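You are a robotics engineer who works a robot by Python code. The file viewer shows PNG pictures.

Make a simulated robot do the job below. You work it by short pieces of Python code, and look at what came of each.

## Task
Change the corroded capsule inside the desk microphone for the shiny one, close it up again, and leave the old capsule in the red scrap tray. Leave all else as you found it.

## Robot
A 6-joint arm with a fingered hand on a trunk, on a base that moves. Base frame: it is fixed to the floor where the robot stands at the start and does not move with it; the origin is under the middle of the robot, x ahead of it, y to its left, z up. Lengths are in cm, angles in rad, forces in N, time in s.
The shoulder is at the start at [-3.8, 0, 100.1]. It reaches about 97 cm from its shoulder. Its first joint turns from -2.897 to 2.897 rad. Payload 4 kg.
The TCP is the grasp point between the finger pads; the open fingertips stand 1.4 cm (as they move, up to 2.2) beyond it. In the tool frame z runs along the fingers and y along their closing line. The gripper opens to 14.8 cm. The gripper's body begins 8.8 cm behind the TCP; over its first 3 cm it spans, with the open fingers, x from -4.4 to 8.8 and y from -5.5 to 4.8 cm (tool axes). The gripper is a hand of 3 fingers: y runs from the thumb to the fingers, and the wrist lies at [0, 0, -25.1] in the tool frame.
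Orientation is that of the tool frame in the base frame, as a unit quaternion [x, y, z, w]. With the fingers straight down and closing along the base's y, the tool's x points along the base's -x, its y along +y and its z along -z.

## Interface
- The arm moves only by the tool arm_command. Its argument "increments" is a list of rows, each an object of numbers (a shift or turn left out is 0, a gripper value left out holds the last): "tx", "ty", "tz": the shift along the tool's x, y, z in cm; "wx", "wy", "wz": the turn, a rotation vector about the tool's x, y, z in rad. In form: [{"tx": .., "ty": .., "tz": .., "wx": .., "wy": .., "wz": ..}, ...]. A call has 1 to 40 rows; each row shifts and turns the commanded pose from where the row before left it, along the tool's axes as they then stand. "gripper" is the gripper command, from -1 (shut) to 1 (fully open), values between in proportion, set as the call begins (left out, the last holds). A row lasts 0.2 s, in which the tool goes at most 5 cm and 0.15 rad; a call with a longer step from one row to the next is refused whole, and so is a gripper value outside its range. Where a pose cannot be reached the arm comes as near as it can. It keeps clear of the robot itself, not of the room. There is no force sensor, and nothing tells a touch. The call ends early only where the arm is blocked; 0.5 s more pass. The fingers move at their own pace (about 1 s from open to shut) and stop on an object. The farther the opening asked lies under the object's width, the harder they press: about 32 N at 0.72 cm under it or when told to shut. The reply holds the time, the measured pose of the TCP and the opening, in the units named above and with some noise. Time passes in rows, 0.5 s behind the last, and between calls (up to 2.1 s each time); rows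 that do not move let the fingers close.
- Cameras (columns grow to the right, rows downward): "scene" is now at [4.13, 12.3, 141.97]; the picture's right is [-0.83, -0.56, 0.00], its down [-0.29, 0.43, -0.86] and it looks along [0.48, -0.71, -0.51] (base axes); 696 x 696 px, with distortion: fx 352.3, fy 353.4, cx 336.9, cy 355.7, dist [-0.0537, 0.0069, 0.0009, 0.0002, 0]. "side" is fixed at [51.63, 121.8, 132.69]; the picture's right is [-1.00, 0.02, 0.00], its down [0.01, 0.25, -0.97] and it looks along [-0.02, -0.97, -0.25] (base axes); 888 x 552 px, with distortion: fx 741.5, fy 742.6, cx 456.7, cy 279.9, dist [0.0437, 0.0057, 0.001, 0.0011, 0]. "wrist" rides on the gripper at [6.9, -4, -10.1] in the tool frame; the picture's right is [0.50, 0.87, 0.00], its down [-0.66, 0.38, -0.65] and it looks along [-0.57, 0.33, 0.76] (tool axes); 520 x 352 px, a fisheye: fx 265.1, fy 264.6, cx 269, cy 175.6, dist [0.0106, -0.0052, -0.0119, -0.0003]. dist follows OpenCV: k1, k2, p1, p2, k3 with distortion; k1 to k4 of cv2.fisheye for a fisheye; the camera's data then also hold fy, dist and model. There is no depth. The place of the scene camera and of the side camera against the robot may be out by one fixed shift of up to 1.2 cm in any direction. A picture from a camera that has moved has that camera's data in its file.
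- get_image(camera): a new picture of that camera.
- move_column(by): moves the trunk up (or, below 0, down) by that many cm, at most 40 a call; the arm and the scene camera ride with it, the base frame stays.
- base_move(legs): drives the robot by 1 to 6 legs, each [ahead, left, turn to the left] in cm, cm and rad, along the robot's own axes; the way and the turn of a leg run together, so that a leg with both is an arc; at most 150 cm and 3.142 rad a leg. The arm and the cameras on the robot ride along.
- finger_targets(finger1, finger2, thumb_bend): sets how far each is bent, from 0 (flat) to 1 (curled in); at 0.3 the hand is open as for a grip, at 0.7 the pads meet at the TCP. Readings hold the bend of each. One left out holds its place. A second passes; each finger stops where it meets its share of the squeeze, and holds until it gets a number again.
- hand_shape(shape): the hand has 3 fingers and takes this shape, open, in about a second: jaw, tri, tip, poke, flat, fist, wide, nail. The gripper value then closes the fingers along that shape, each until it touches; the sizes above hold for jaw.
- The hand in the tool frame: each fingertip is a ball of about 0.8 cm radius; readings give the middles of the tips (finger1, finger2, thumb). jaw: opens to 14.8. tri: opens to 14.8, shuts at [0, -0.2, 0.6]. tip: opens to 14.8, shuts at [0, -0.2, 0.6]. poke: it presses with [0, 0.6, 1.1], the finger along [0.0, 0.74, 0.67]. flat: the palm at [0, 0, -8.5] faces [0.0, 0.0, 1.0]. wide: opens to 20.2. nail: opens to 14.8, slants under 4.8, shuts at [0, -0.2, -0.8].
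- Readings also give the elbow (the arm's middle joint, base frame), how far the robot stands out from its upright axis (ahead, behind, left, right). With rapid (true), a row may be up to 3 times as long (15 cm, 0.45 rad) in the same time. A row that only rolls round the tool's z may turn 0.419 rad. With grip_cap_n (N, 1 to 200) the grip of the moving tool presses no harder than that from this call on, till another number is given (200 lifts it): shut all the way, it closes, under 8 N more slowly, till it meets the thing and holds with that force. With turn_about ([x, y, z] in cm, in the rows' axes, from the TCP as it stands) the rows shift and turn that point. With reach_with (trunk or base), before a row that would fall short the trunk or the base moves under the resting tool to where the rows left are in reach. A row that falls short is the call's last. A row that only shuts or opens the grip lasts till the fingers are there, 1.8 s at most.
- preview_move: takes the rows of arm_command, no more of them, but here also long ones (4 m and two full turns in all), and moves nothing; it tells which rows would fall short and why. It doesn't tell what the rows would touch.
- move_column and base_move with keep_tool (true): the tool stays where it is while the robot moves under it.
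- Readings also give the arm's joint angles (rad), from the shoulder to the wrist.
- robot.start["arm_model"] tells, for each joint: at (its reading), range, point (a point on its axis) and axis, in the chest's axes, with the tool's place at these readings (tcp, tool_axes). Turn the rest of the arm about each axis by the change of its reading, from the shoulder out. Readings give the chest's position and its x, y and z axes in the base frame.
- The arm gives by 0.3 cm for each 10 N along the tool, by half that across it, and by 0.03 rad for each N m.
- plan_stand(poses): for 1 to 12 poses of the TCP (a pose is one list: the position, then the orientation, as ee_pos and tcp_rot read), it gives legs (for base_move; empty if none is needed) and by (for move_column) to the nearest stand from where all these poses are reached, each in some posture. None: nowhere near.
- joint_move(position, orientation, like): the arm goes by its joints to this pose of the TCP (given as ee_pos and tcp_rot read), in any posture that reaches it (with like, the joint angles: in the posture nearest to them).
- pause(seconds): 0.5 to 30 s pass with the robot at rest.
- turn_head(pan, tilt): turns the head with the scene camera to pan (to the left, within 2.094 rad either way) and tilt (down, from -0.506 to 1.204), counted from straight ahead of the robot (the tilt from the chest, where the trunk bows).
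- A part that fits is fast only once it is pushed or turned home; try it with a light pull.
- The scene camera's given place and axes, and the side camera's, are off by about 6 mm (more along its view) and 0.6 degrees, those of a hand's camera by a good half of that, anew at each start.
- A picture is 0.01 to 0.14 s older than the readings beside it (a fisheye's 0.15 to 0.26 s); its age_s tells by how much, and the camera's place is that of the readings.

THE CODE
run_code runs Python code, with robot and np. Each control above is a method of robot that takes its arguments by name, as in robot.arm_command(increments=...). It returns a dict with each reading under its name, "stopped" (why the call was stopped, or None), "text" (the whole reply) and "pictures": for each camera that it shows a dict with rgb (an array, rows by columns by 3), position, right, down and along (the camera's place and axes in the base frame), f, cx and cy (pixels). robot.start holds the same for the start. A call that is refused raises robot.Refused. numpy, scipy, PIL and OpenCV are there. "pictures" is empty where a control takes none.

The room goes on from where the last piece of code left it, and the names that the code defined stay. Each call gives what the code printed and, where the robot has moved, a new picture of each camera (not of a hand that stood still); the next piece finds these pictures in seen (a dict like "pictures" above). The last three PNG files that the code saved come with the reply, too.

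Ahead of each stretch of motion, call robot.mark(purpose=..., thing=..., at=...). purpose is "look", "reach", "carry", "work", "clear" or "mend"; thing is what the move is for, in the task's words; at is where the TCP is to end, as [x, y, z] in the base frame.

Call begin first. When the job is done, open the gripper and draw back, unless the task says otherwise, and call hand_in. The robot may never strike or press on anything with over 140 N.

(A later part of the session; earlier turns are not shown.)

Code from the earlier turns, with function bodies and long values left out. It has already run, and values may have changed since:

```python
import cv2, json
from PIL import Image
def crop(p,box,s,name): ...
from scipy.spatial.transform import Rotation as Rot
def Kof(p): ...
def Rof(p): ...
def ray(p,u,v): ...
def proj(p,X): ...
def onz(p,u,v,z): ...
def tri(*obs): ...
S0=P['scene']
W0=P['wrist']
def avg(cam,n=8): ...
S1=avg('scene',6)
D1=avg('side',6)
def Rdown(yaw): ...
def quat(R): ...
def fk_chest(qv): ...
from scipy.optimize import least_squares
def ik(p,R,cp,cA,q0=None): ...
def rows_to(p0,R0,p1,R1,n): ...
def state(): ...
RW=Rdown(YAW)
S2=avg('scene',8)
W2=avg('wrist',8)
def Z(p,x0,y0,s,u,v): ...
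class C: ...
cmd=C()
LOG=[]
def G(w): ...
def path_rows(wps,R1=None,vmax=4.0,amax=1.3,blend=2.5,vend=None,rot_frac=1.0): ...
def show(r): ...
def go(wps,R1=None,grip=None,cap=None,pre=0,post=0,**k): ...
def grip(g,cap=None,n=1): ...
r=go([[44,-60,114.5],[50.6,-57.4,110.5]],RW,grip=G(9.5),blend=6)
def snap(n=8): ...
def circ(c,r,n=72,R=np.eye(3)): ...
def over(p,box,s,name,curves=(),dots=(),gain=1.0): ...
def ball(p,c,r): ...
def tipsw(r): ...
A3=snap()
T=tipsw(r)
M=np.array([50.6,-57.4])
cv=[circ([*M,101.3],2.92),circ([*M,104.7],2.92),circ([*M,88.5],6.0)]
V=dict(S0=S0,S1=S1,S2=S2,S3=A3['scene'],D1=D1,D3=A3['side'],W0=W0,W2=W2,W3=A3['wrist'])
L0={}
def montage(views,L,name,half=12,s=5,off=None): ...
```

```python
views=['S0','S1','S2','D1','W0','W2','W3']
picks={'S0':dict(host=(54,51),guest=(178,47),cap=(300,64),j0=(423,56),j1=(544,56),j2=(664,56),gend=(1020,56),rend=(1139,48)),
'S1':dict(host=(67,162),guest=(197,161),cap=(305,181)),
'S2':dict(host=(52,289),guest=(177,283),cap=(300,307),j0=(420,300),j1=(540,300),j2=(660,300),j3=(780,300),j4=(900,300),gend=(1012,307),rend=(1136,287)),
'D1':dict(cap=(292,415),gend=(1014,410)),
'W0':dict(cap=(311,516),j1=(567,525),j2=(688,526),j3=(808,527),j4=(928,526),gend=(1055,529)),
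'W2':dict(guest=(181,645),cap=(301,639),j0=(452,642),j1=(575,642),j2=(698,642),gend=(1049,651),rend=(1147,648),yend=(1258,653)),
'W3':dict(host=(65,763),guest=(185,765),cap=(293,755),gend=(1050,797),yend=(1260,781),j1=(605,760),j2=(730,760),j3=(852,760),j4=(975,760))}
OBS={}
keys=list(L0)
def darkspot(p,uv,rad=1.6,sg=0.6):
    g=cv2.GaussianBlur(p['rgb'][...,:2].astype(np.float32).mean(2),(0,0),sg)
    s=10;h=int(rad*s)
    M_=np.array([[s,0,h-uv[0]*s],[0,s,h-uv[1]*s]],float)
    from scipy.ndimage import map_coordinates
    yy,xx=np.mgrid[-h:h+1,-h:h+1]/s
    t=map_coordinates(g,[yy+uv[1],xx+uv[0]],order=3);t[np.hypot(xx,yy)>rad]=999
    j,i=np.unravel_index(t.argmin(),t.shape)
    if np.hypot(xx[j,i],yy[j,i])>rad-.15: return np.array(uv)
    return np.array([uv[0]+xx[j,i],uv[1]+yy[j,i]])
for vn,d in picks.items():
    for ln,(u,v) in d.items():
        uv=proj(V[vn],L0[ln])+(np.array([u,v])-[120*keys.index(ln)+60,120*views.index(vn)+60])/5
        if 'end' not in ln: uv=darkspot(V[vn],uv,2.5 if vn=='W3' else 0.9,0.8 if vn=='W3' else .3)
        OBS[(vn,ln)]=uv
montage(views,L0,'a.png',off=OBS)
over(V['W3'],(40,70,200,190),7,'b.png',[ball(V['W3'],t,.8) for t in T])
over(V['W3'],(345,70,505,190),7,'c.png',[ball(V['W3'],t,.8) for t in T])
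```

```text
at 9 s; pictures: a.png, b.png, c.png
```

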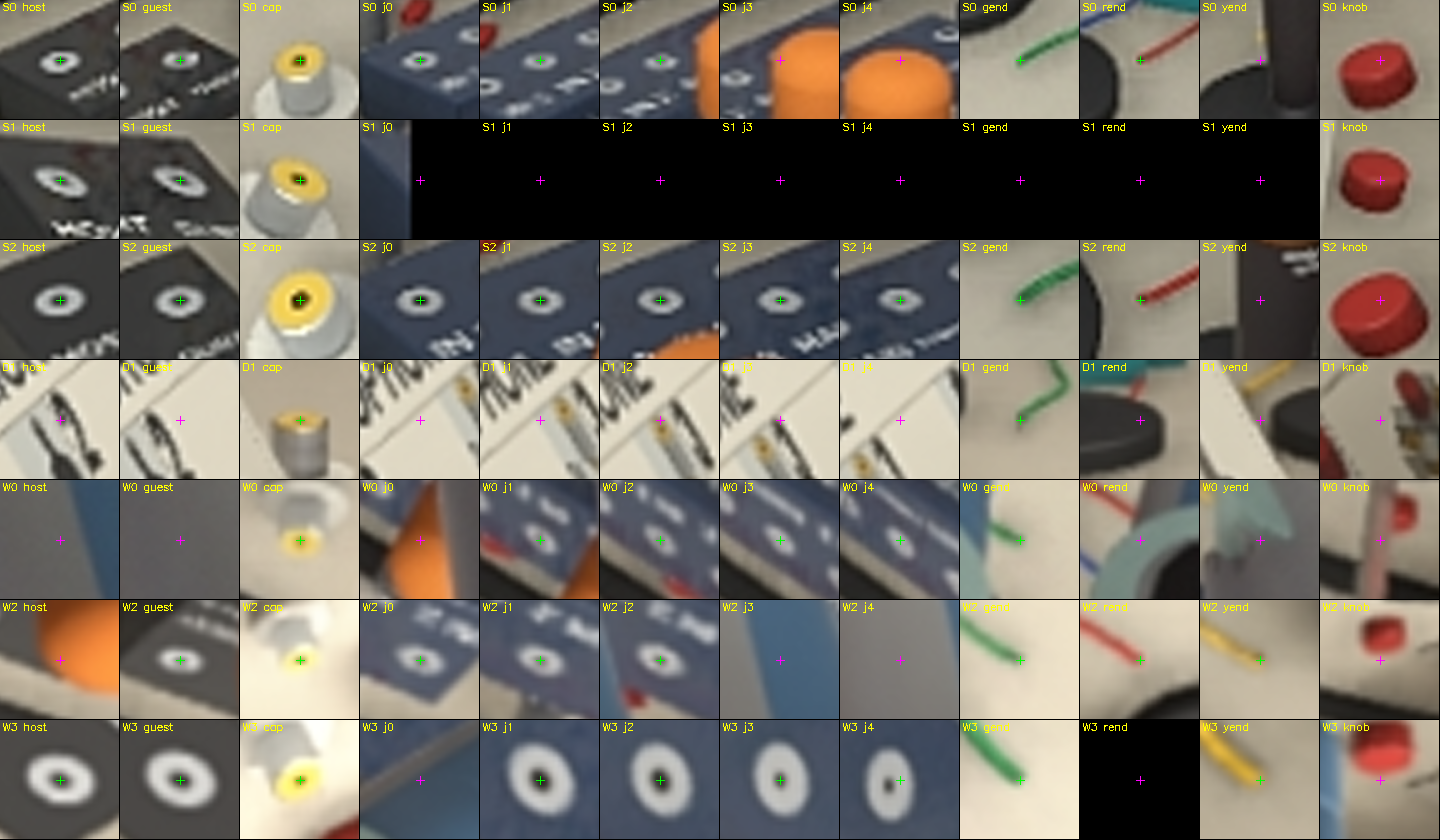

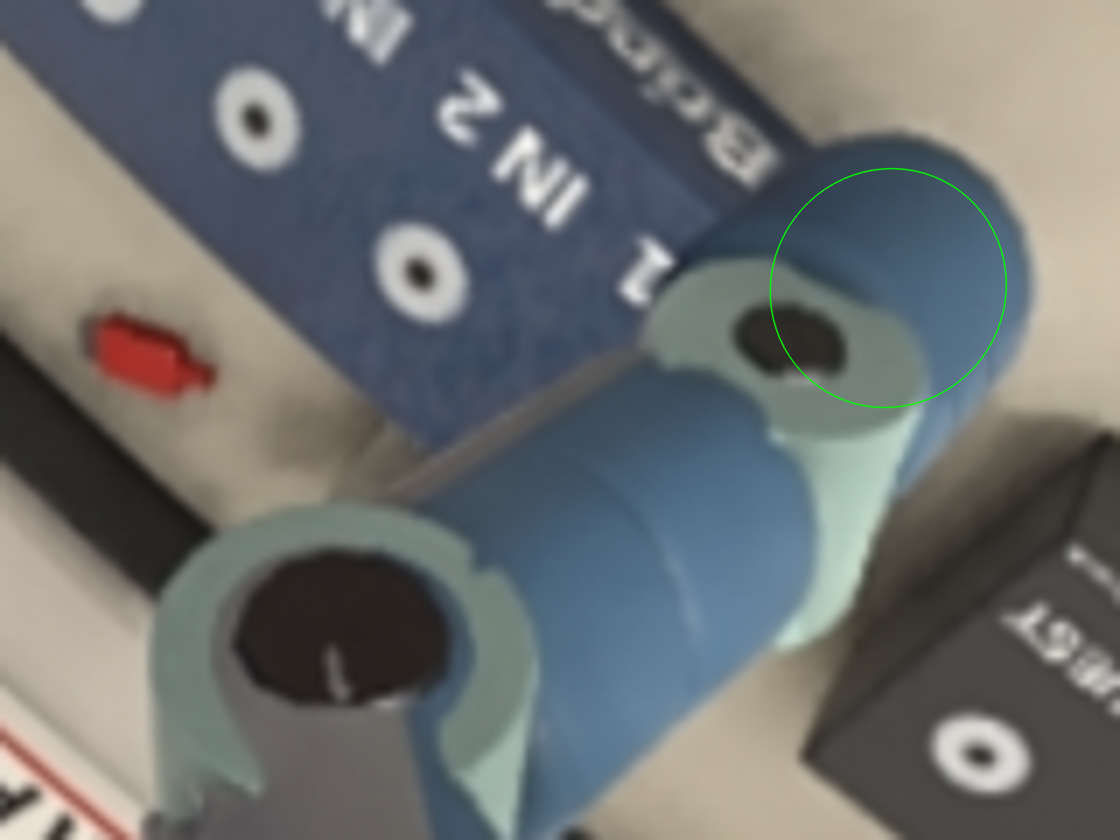

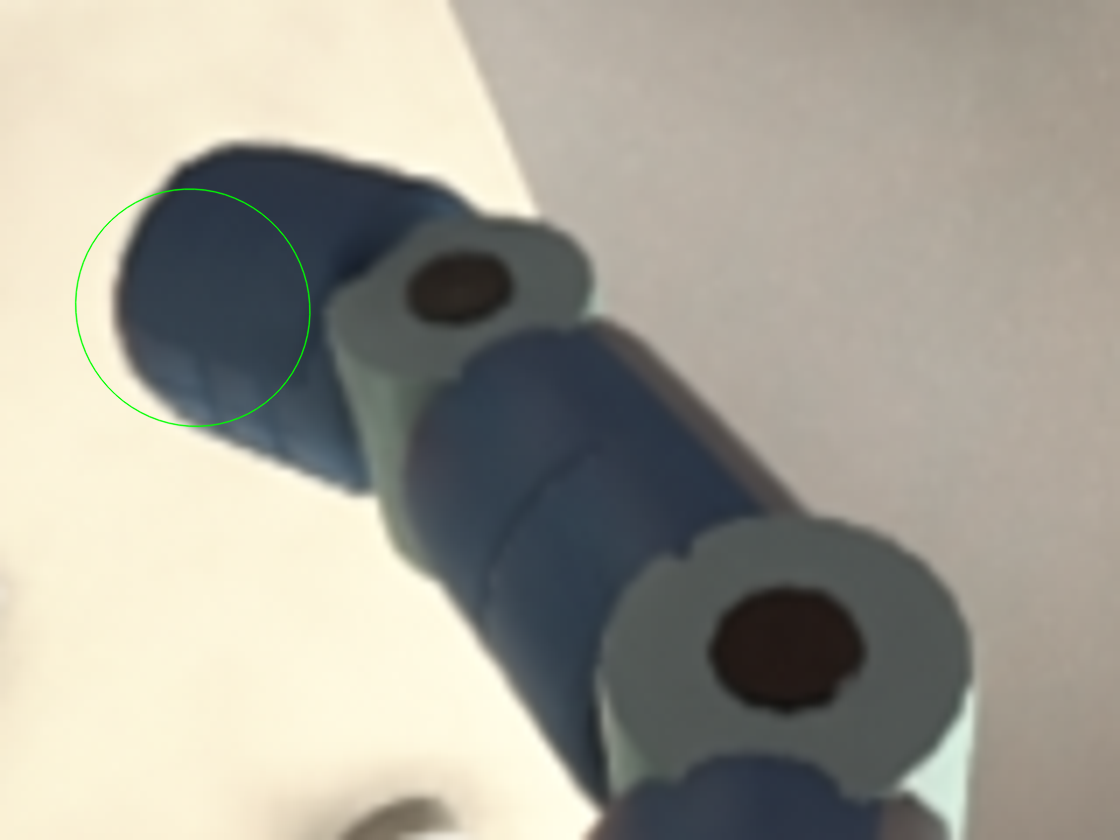

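```python
OBS[('W3','j4')]=darkspot(V['W3'],OBS[('W3','j4')]+[-2.2,1],2.0,.8)
FIX=[] # (view, world point, uv, sigma)
for vn,(x0,y0,s,pp) in {'S3':(325,200,7,[(557,465),(178,330),(535,235)]),'D3':(400,140,8,[(518,330),(203,343),(290,300)])}.items():
    for t,(u,v) in zip(T,pp): FIX.append((vn,t,np.array([x0+u/s-.5,y0+v/s-.5]),0.8))
for t,uv in zip(T,[(345+245/7-.5,70+280/7-.5),(120+614/4-.5,915/4-.5),(40+900/7-.5,70+268/7-.5)]): FIX.append(('W3',t,np.array(uv),2.0))
CAL=np.zeros(21)
def corr(p,cal=None,extra=None):
    cal=CAL if cal is None else cal
    k=0 if p['model']=='fisheye' else (6 if p['f']<500 else 12)
    R=Rof(p);U,_,Vt=np.linalg.svd(R);R=U@Vt
    q=dict(p);q['position']=p['position']+R@cal[k:k+3]+(cal[18:21] if k else 0)
    R=R@Rot.from_rotvec(cal[k+3:k+6]).as_matrix()
    if extra is not None:
        q['position']=q['position']+extra[:3];R=Rot.from_rotvec(extra[3:]).as_matrix()@R
    q['right'],q['down'],q['along']=R.T;return q
SIG=np.r_[.2,.2,.3,[.005]*3,.35,.35,.6,[.008]*3,.35,.35,.6,[.008]*3,.7,.7,.7]
def solveBA(verbose=True):
    global CAL,LM,EX
    lk=sorted({l for _,l in OBS});vk=sorted({v for v,_ in OBS}|{f[0] for f in FIX})
    def unpack(x): return x[:21],dict(zip(lk,x[21:21+3*len(lk)].reshape(-1,3))),dict(zip(vk,x[21+3*len(lk):].reshape(-1,6)))
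    def f(x):
        cal,Lm,ex=unpack(x);out=[cal/SIG];cams={v:corr(V[v],cal,ex[v]) for v in vk}
        for v in vk: out.append(ex[v]/np.r_[[.03]*3,[.0008]*3]*(10 if v[0]=='D' else 1))
        for (v,l),uv in OBS.items(): out.append((proj(cams[v],Lm[l])-uv)/(0.8 if 'end' in l else .3))
        for v,X,uv,sg in FIX: out.append((proj(cams[v],X)-uv)/sg)
        return np.concatenate(out)
    x0=np.r_[CAL,np.concatenate([L0[l] for l in lk]),np.zeros(6*len(vk))]
    s=least_squares(f,x0,loss='soft_l1',f_scale=2,x_scale=np.r_[SIG,np.ones(3*len(lk)),np.tile([.03]*3+[.001]*3,len(vk))]);CAL,LM,EX=unpack(s.x)
    sd=np.sqrt(np.diag(np.linalg.inv(s.jac.T@s.jac)))
    if verbose:
        print('cost',s.cost,len(s.fun)-len(s.x));print('cal',CAL);print('sd',sd[:21])
        for i,l in enumerate(lk): print(l,LM[l],sd[21+3*i:24+3*i])
        for (v,l),uv in OBS.items():
            e=proj(corr(V[v],None,EX[v]),LM[l])-uv
            if np.linalg.norm(e)>.7: print(v,l,e)
        for v,X,uv,sg in FIX: print(v,proj(corr(V[v],None,EX[v]),X)-uv)
solveBA()
CV={v:corr(V[v],None,EX.get(v)) for v in V}
print('base top centre',tri(Z(CV['S2'],335,255,9,361,843),Z(CV['W2'],210,155,8,352,318),Z(CV['D1'],400,185,7,301,597),Z(CV['S0'],300,290,11,446,830),Z(CV['W3'],120,0,4,620,205)))
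```

```text
cost 17.124346694401133 77
cal [-0.193  0.079  0.029 -0.002 -0.002 -0.002  0.34  -0.314  0.736 -0.012
 -0.007  0.002 -0.041  0.166 -0.117 -0.005  0.002 -0.002  0.007 -0.008
 -0.493]
sd [0.085 0.078 0.115 0.002 0.002 0.002 0.21  0.305 0.256 0.003 0.002 0.002
 0.323 0.331 0.536 0.003 0.002 0.005 0.236 0.233 0.385]
cap [ 50.966 -20.693  89.749] [0.095 0.105 0.11 ]
gend [ 41.812 -52.107  86.815] [0.105 0.111 0.136]
guest [ 73.644 -54.615  90.685] [0.114 0.104 0.131]
host [ 74.386 -49.195  90.68 ] [0.111 0.105 0.126]
j0 [ 72.199 -65.738  90.683] [0.15  0.126 0.161]
j1 [ 71.534 -70.662  90.712] [0.14  0.118 0.168]
j2 [ 70.862 -75.598  90.721] [0.146 0.13  0.178]
j3 [ 70.218 -80.52   90.721] [0.197 0.188 0.237]
j4 [ 69.694 -85.641  90.526] [0.21  0.228 0.255]
rend [ 46.283 -63.76   86.493] [0.174 0.163 0.221]
yend [ 58.293 -64.358  86.509] [0.229 0.136 0.399]
D1 gend [ 0.557 -0.567]
S3 [ 0.045 -1.471]
S3 [ 0.934 -0.323]
S3 [0.219 0.646]
D3 [-0.684  0.044]
D3 [ 0.222 -0.479]
D3 [0.248 0.286]
W3 [-2.978  2.257]
W3 [-0.019 -2.535]
W3 [2.645 0.27 ]
base top centre (array([ 50.593, -56.91 ,  87.38 ]), [0.09, 0.27, 0.24, 0.11, 0.05])
at 9 s; pictures: none, as the robot has not moved
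```

```python
from scipy.spatial import ConvexHull
def hull_dist(p,pts3,uv):
    q=proj(p,pts3);h=ConvexHull(q);return (uv@h.equations[:,:2].T+h.equations[:,2]).max(1)
def solid(c,prof,n=60,R=np.eye(3)):
    return np.vstack([circ([0,0,z],r,n)[:-1] for r,z in prof])@R.T+np.array(c)
def orange_edge(p,box,s=4):
    im=p['rgb'][box[1]:box[3],box[0]:box[2]].astype(np.float32);im=cv2.resize(im,None,fx=s,fy=s,interpolation=cv2.INTER_CUBIC)
    m=((im[...,0]-im[...,2])/(im.sum(2)+30)>0.235).astype(np.uint8)
    m=cv2.morphologyEx(m,cv2.MORPH_OPEN,np.ones((4*s,4*s),np.uint8)) if 0 else cv2.morphologyEx(m,cv2.MORPH_OPEN,cv2.getStructuringElement(cv2.MORPH_ELLIPSE,(5*s,5*s)))
    cs=cv2.findContours(m,cv2.RETR_EXTERNAL,cv2.CHAIN_APPROX_NONE)[0];c=max(cs,key=cv2.contourArea)[:,0]
    c=c[::max(1,len(c)//80)]
    return (c+.5)/s-.5+box[:2]
def foamprof(R,h,rc): return [(R-.3,0),(R,.3)]+[(R-rc+rc*np.cos(a),h-rc+rc*np.sin(a)) for a in np.linspace(0,np.pi/2,7)]
E=[(CV['W3'],orange_edge(CV['W3'],(225,45,335,160))),(CV['S2'],orange_edge(CV['S2'],(355,260,410,312))),(CV['D1'],orange_edge(CV['D1'],(422,190,465,225)))]
s=least_squares(lambda x:np.concatenate([hull_dist(p,solid(x[:3],foamprof(*x[3:])),e) for p,e in E]),[50.6,-56.9,100.1,2.9,5,1.4],loss='soft_l1',f_scale=.5)
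print(s.x,np.std(s.fun));FO=s.x
cv=[circ(FO[:3]+[0,0,z],r) for r,z in foamprof(*FO[3:])[1::2]]+[circ([*FO[:2],87.35],6),circ([*FO[:2],85.9],6)]
over(CV['W3'],(200,0,360,170),6,'a.png',cv)
over(CV['S2'],(335,255,425,385),8,'b.png',cv)
over(CV['D1'],(410,190,480,290),10,'c.png',cv)
```

```text
[ 50.642 -56.83  100.303   2.751   4.651   0.926] 0.40116024056120203
at 9 s; pictures: a.png, b.png, c.png
```

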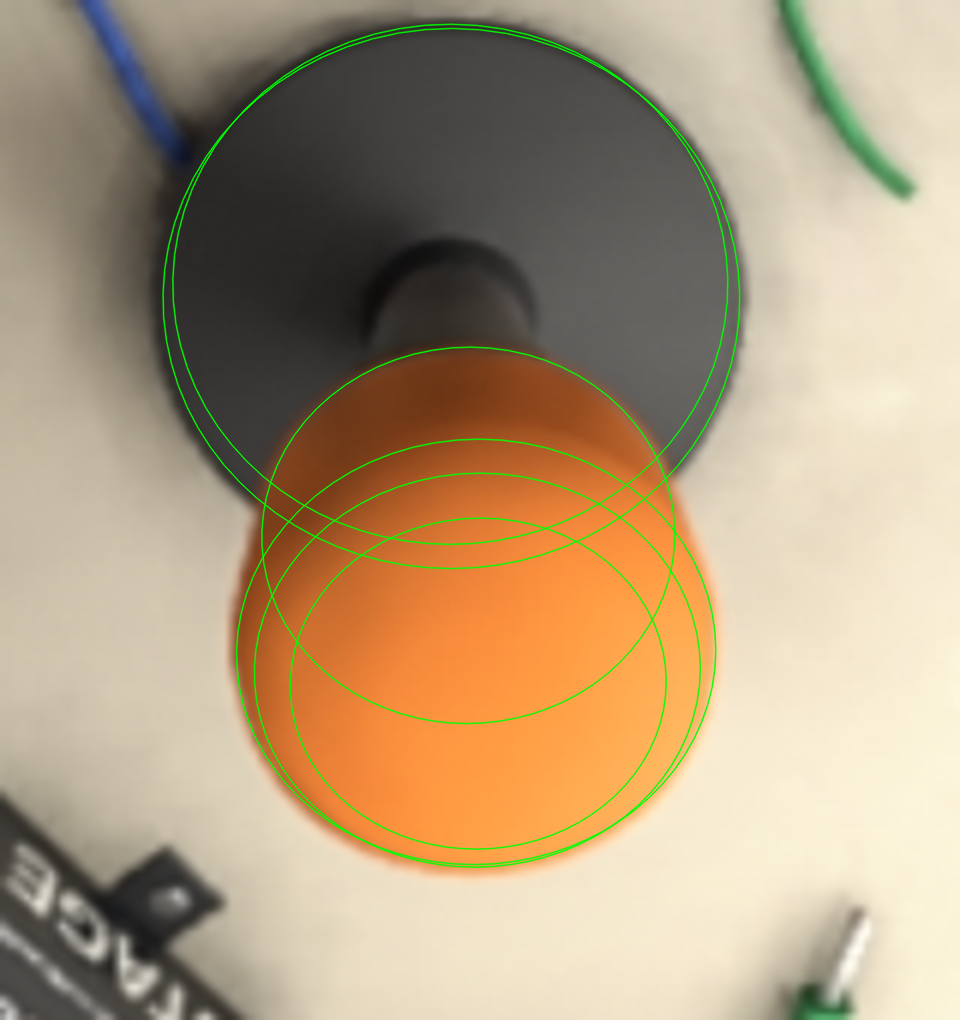

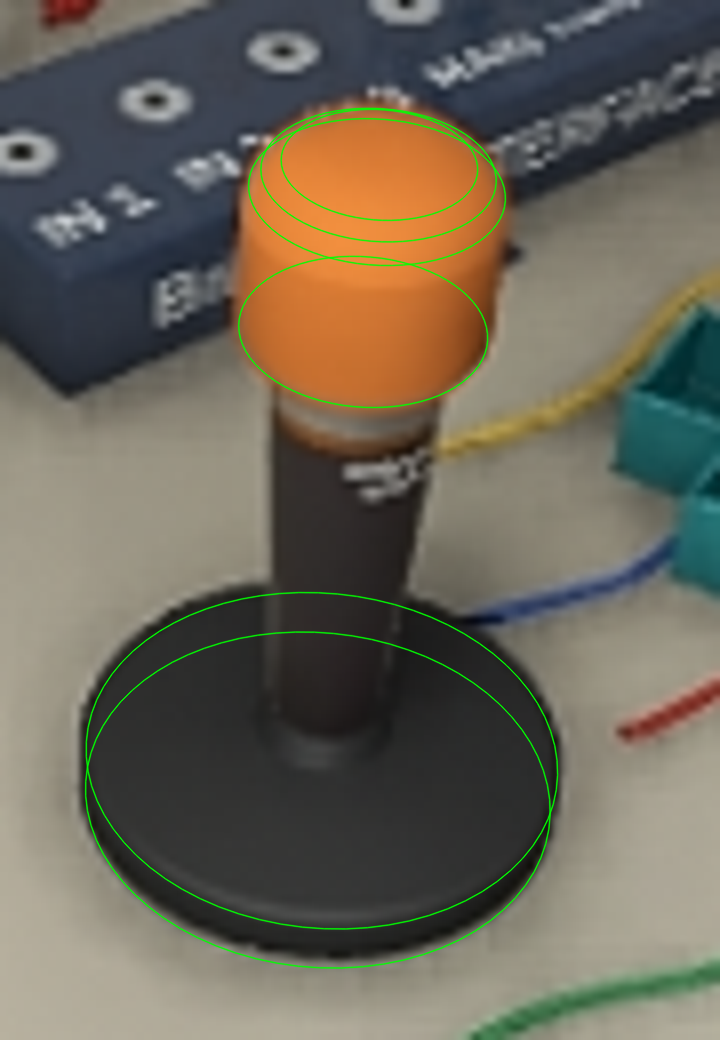

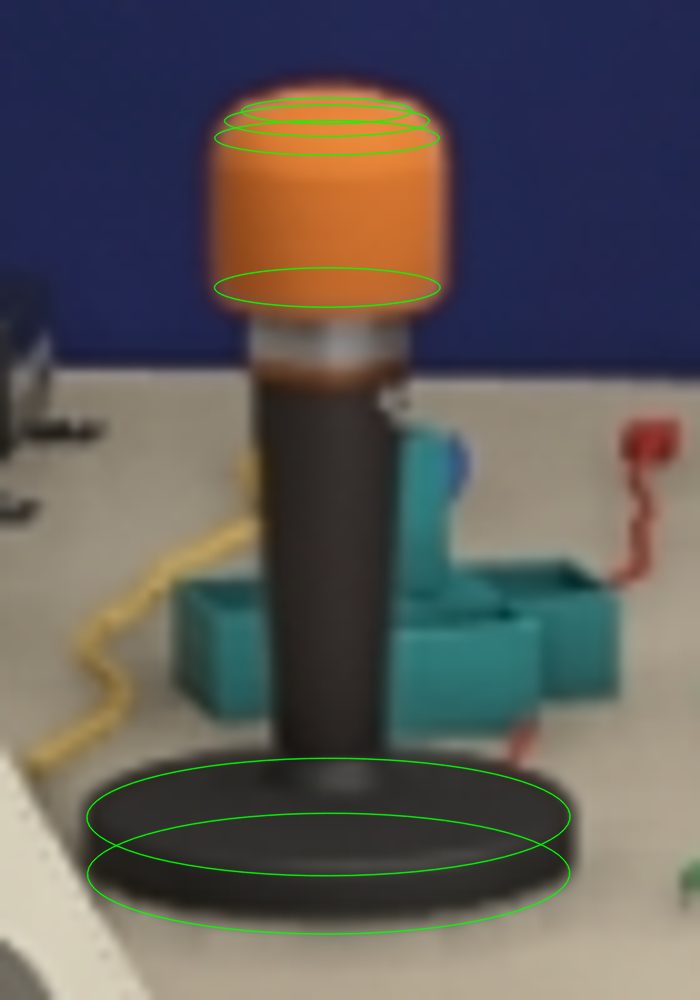

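```python
cmd.p=np.array([50.78,-57.33,110.44]);cmd.R=Rdown(np.radians(194.7));RW=cmd.R.copy()
MX=np.array([50.62,-56.87])
robot.mark(purpose='reach',thing='foam cap of the desk microphone',at=[*MX,102.5])
r=go([[*MX,107.5],[*MX,102.5]],vmax=2.5,amax=1.0)
A4=snap(4);r4=r
r=grip(-1,cap=18)
A5=snap(6);r5=r
over(corr(A5['wrist']),(150,60,400,300),4,'a.png')
over(corr(A5['scene']),(335,225,425,385),7,'b.png')
over(corr(A5['side']),(410,170,480,290),9,'c.png')
```

```text
t 11.0 stop None pos [50.53, -57.0, 102.56] err [-0.09 -0.13  0.06] rot err [-0.     0.002  0.   ] w 9.33 
   tips [[4.69, 2.89, 0.65], [-4.77, 2.83, 0.59], [0.05, -5.47, 0.63]] bend [0.45, 0.45, 0.45] chest [5.3, -31.89, 100.51]
t 13.1 stop None pos [50.54, -57.01, 102.56] err [-0.08 -0.14  0.06] rot err [-0.     0.002  0.   ] w 5.27 
   tips [[2.87, 1.57, 0.51], [-2.97, 1.68, 0.47], [0.02, -3.24, 0.61]] bend [0.57, 0.56, 0.56] chest [5.31, -31.9, 100.51]
at 13 s; pictures: scene, wrist, side, a.png, b.png, c.png
```

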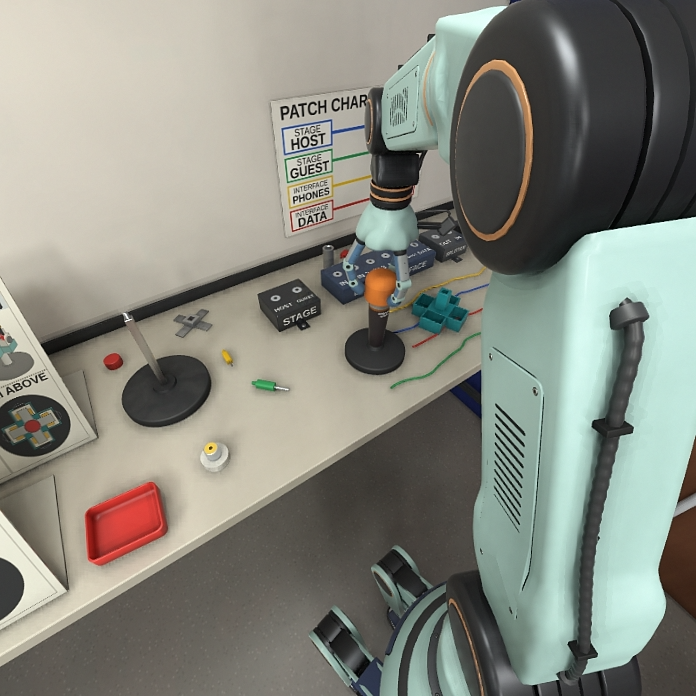

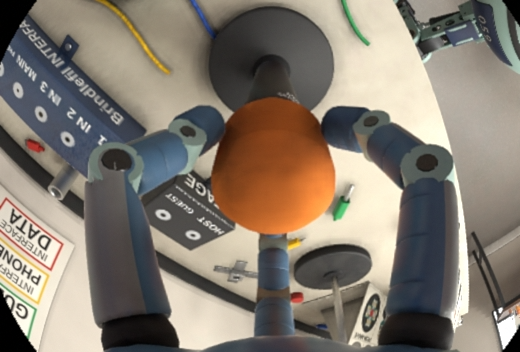

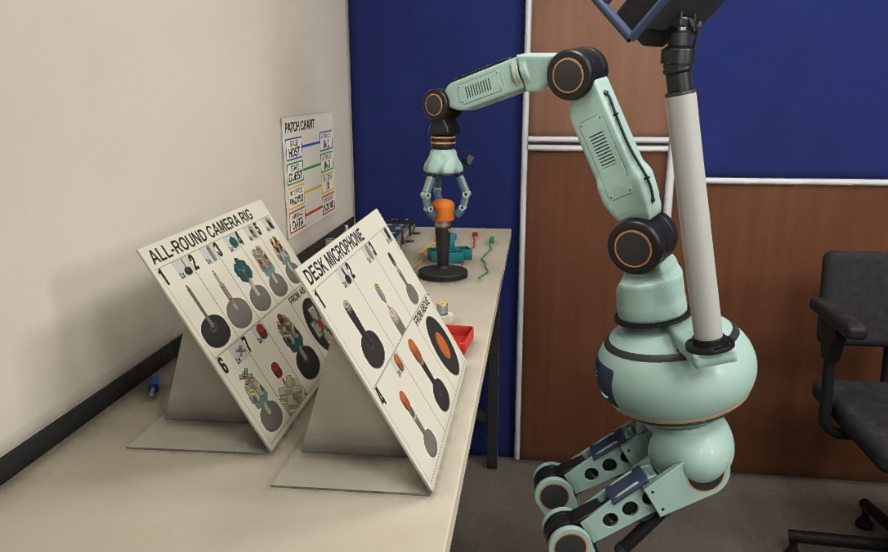

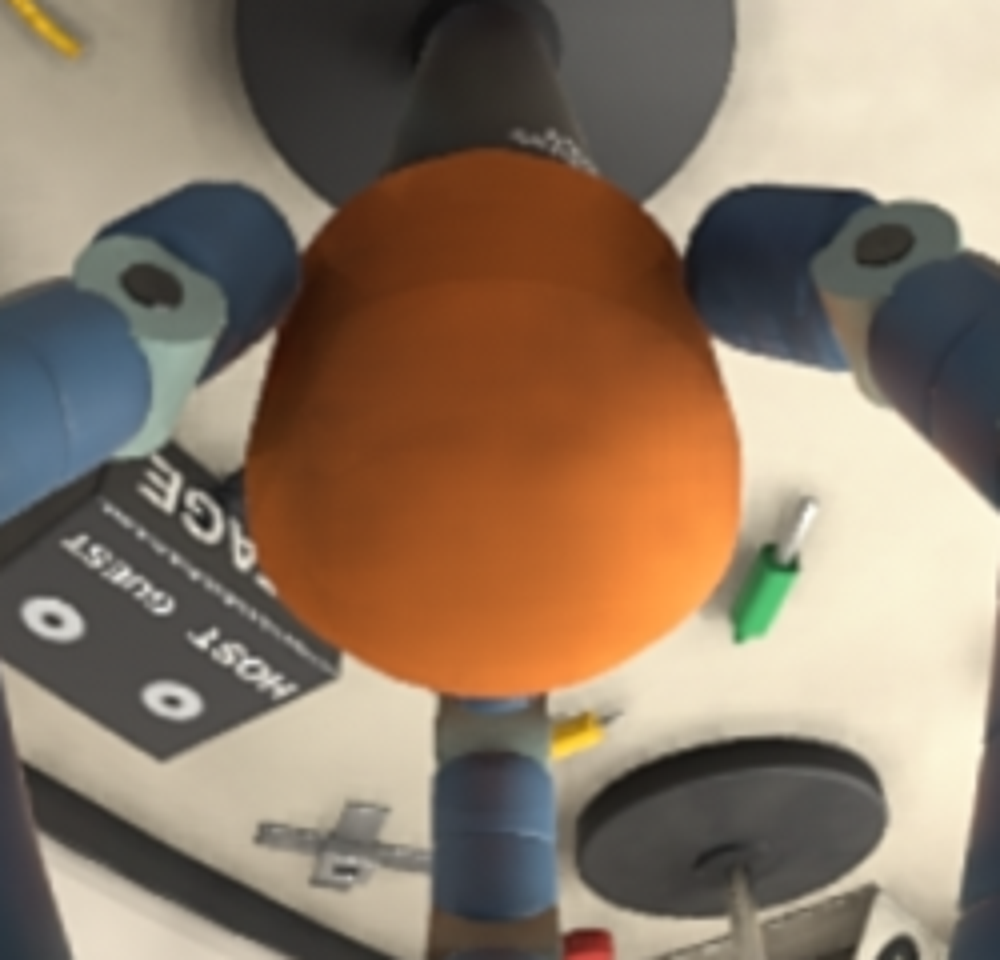

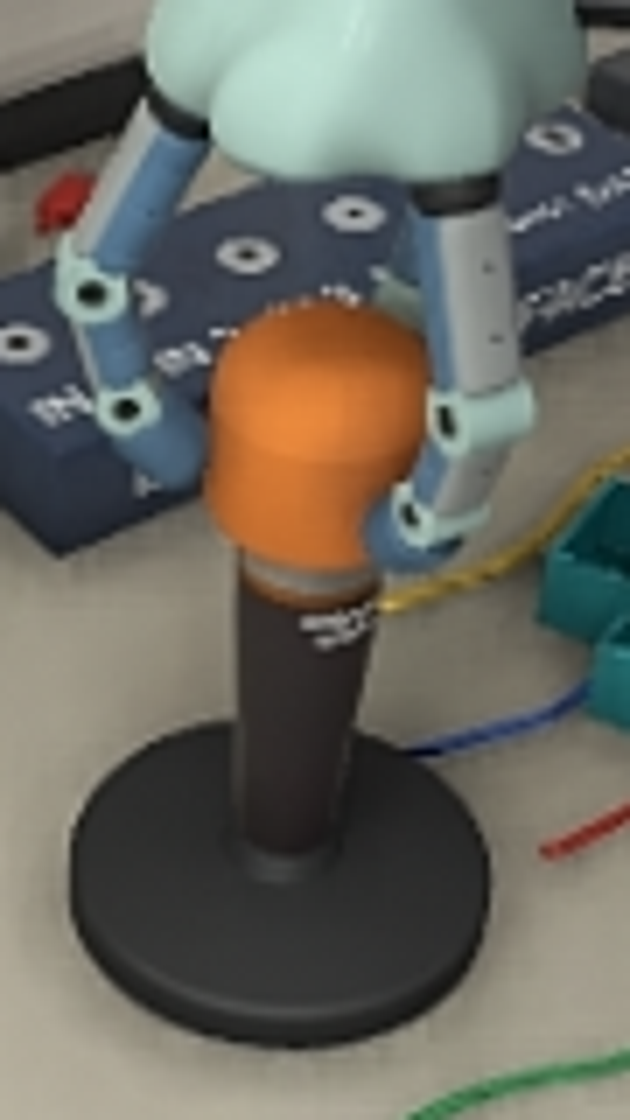

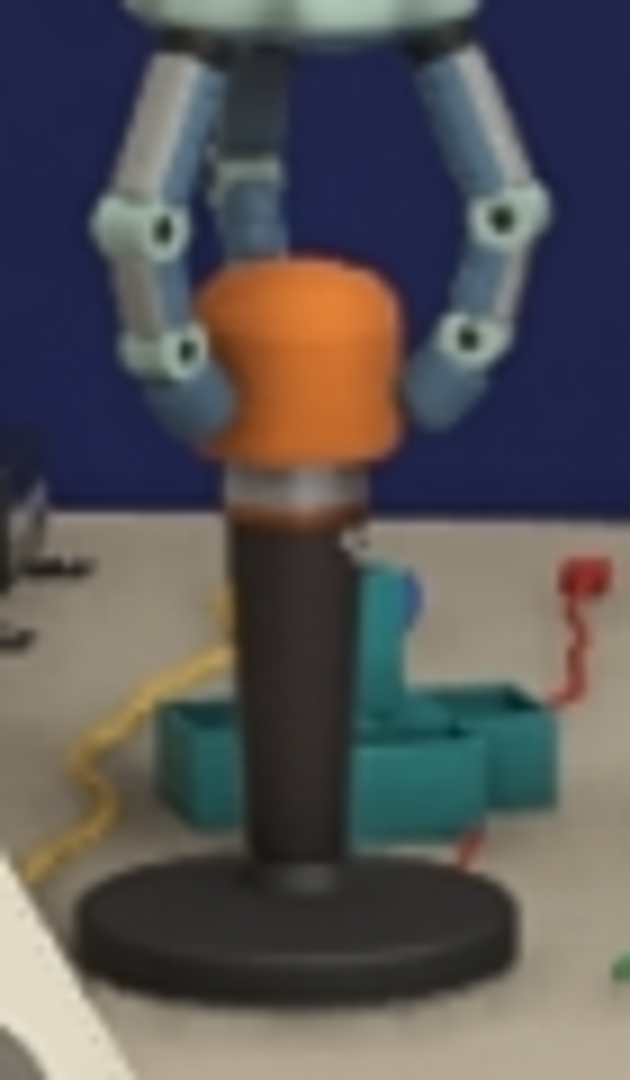

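```python
robot.mark(purpose='work',thing='pull the foam cap off the microphone',at=[*MX,109.5])
r=go([[*MX,104.0]],vmax=0.5,amax=0.5)
A6=snap(4);r6=r
def pair(a,b,box,s,name):
    ims=[np.array(Image.fromarray(p['rgb']).crop(box).resize((int((box[2]-box[0])*s),int((box[3]-box[1])*s)),Image.BICUBIC)) for p in (a,b)]
    Image.fromarray(np.hstack(ims)).save(name)
pair(A5['side'],A6['side'],(410,170,480,290),8,'a.png')
pair(A5['scene'],A6['scene'],(335,225,425,385),6,'b.png')
```

```text
t 14.3 stop None pos [50.55, -57.0, 104.14] err [-0.07 -0.13  0.14] rot err [-0.     0.002  0.   ] w 5.22 
   tips [[2.87, 1.57, 0.51], [-3.04, 1.83, 0.53], [-0.01, -3.22, 0.47]] bend [0.57, 0.56, 0.56] chest [5.3, -31.87, 100.51]
at 14 s; pictures: scene, wrist, side, a.png, b.png
```

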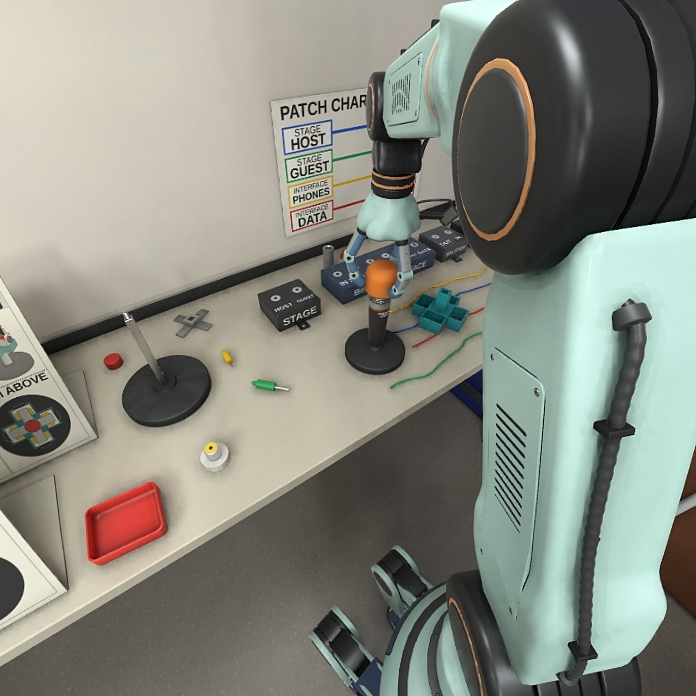

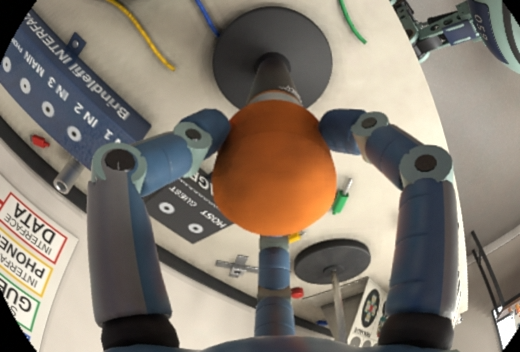

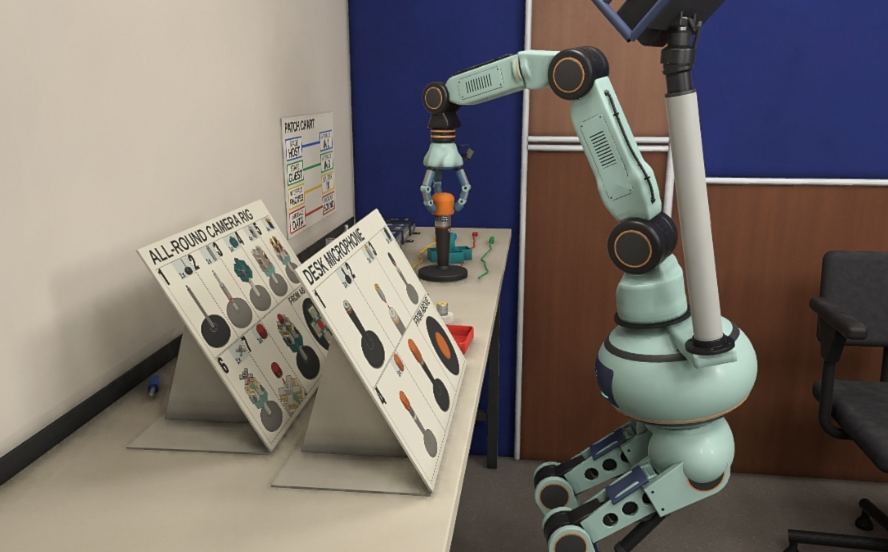

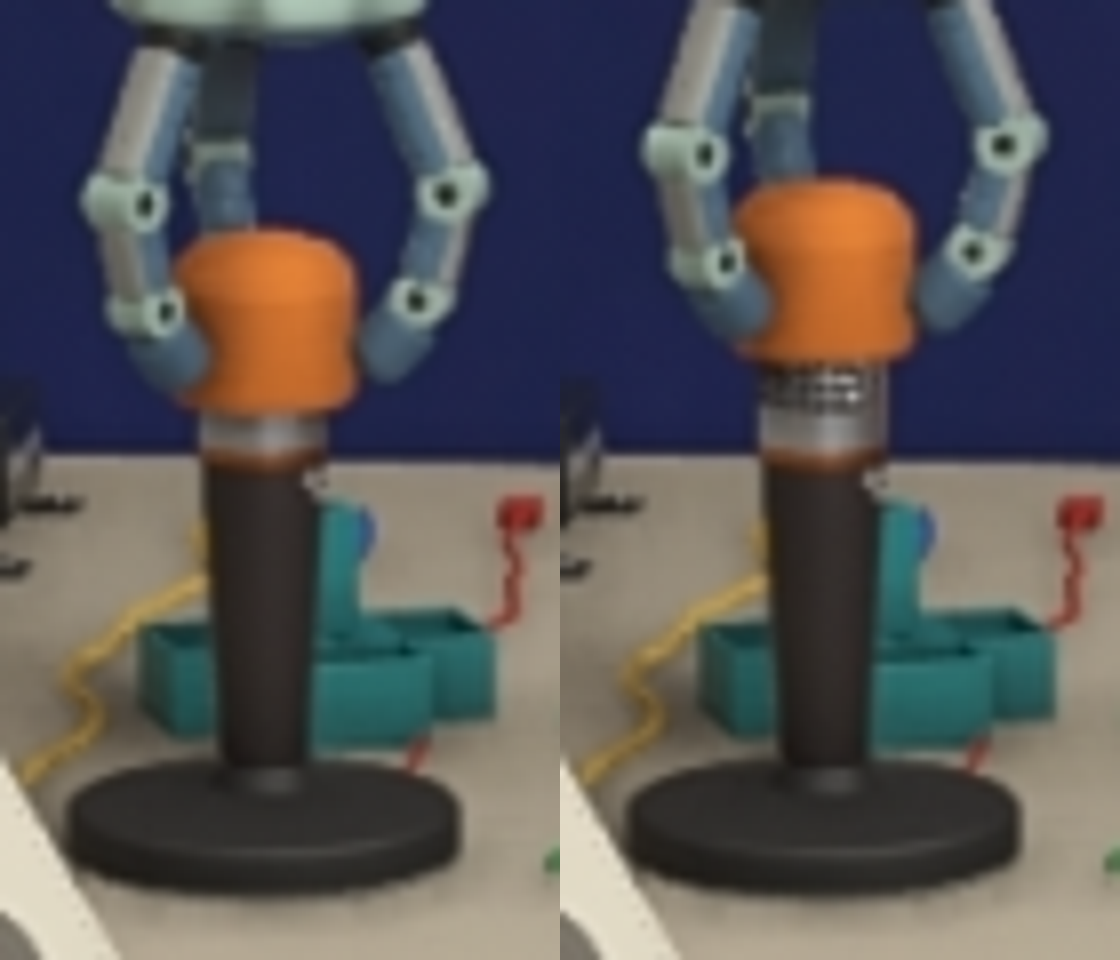

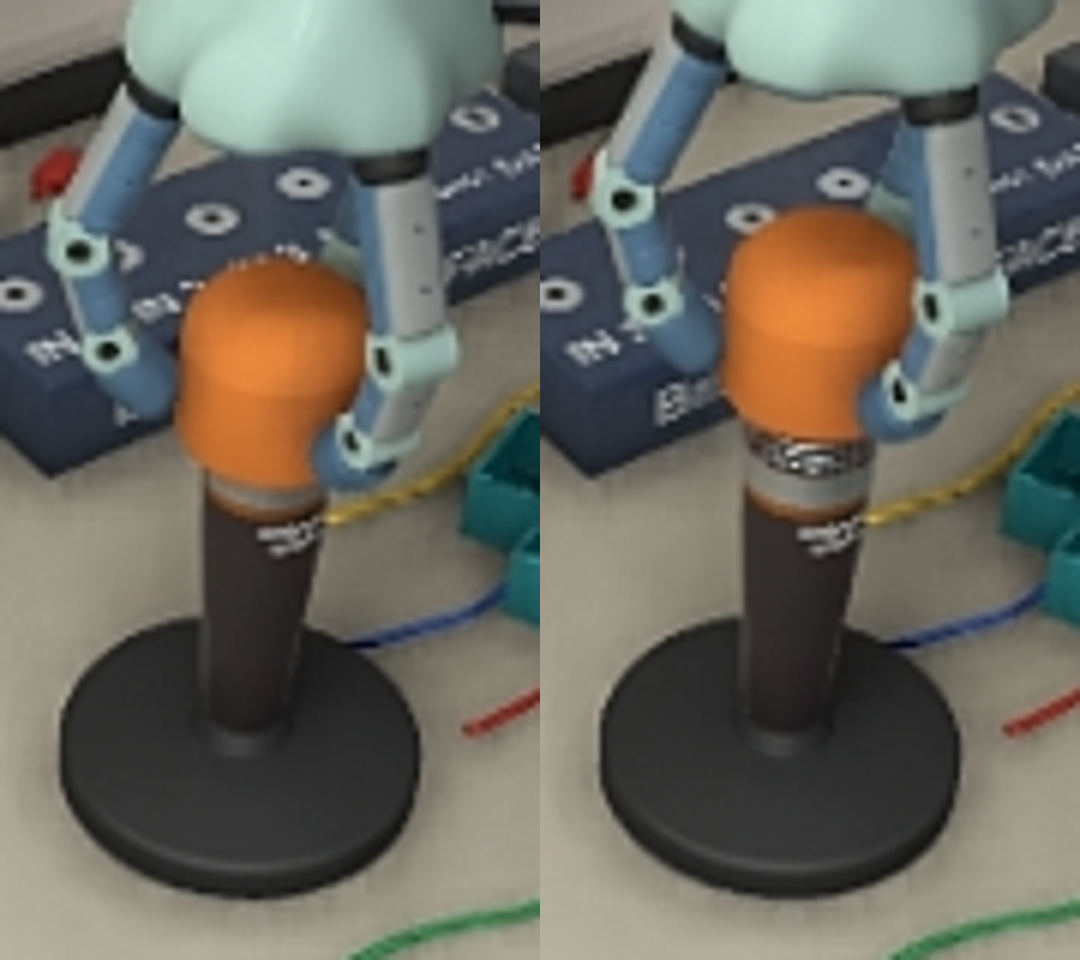

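```python
FP=np.array([46.5,-43.5])
robot.mark(purpose='carry',thing='foam cap, to a free spot on the table',at=[*FP,88.7])
r=go([[*MX,110.0],[48.3,-49.0,109.5],[*FP,102.0],[*FP,88.75]],vmax=3.0,amax=0.8,blend=2.5,vend=(1.0,0.6))
A7=snap(6);r7=r
cv=[circ([*FP,86.25],2.85)]
over(corr(A7['wrist']),(150,60,400,300),4,'a.png')
over(corr(A7['scene']),(270,270,420,430),7,'b.png',cv)
over(corr(A7['side']),(410,185,500,320),8,'c.png',cv)
```

```text
t 18.1 stop None pos [46.51, -43.62, 88.99] err [ 0.01 -0.12  0.24] rot err [0.    0.    0.008] w 5.22 
   tips [[2.71, 1.64, 0.5], [-3.04, 1.83, 0.53], [-0.01, -3.22, 0.47]] bend [0.57, 0.56, 0.56] chest [5.31, -31.89, 100.51]
at 18 s; pictures: scene, wrist, side, a.png, b.png, c.png
```

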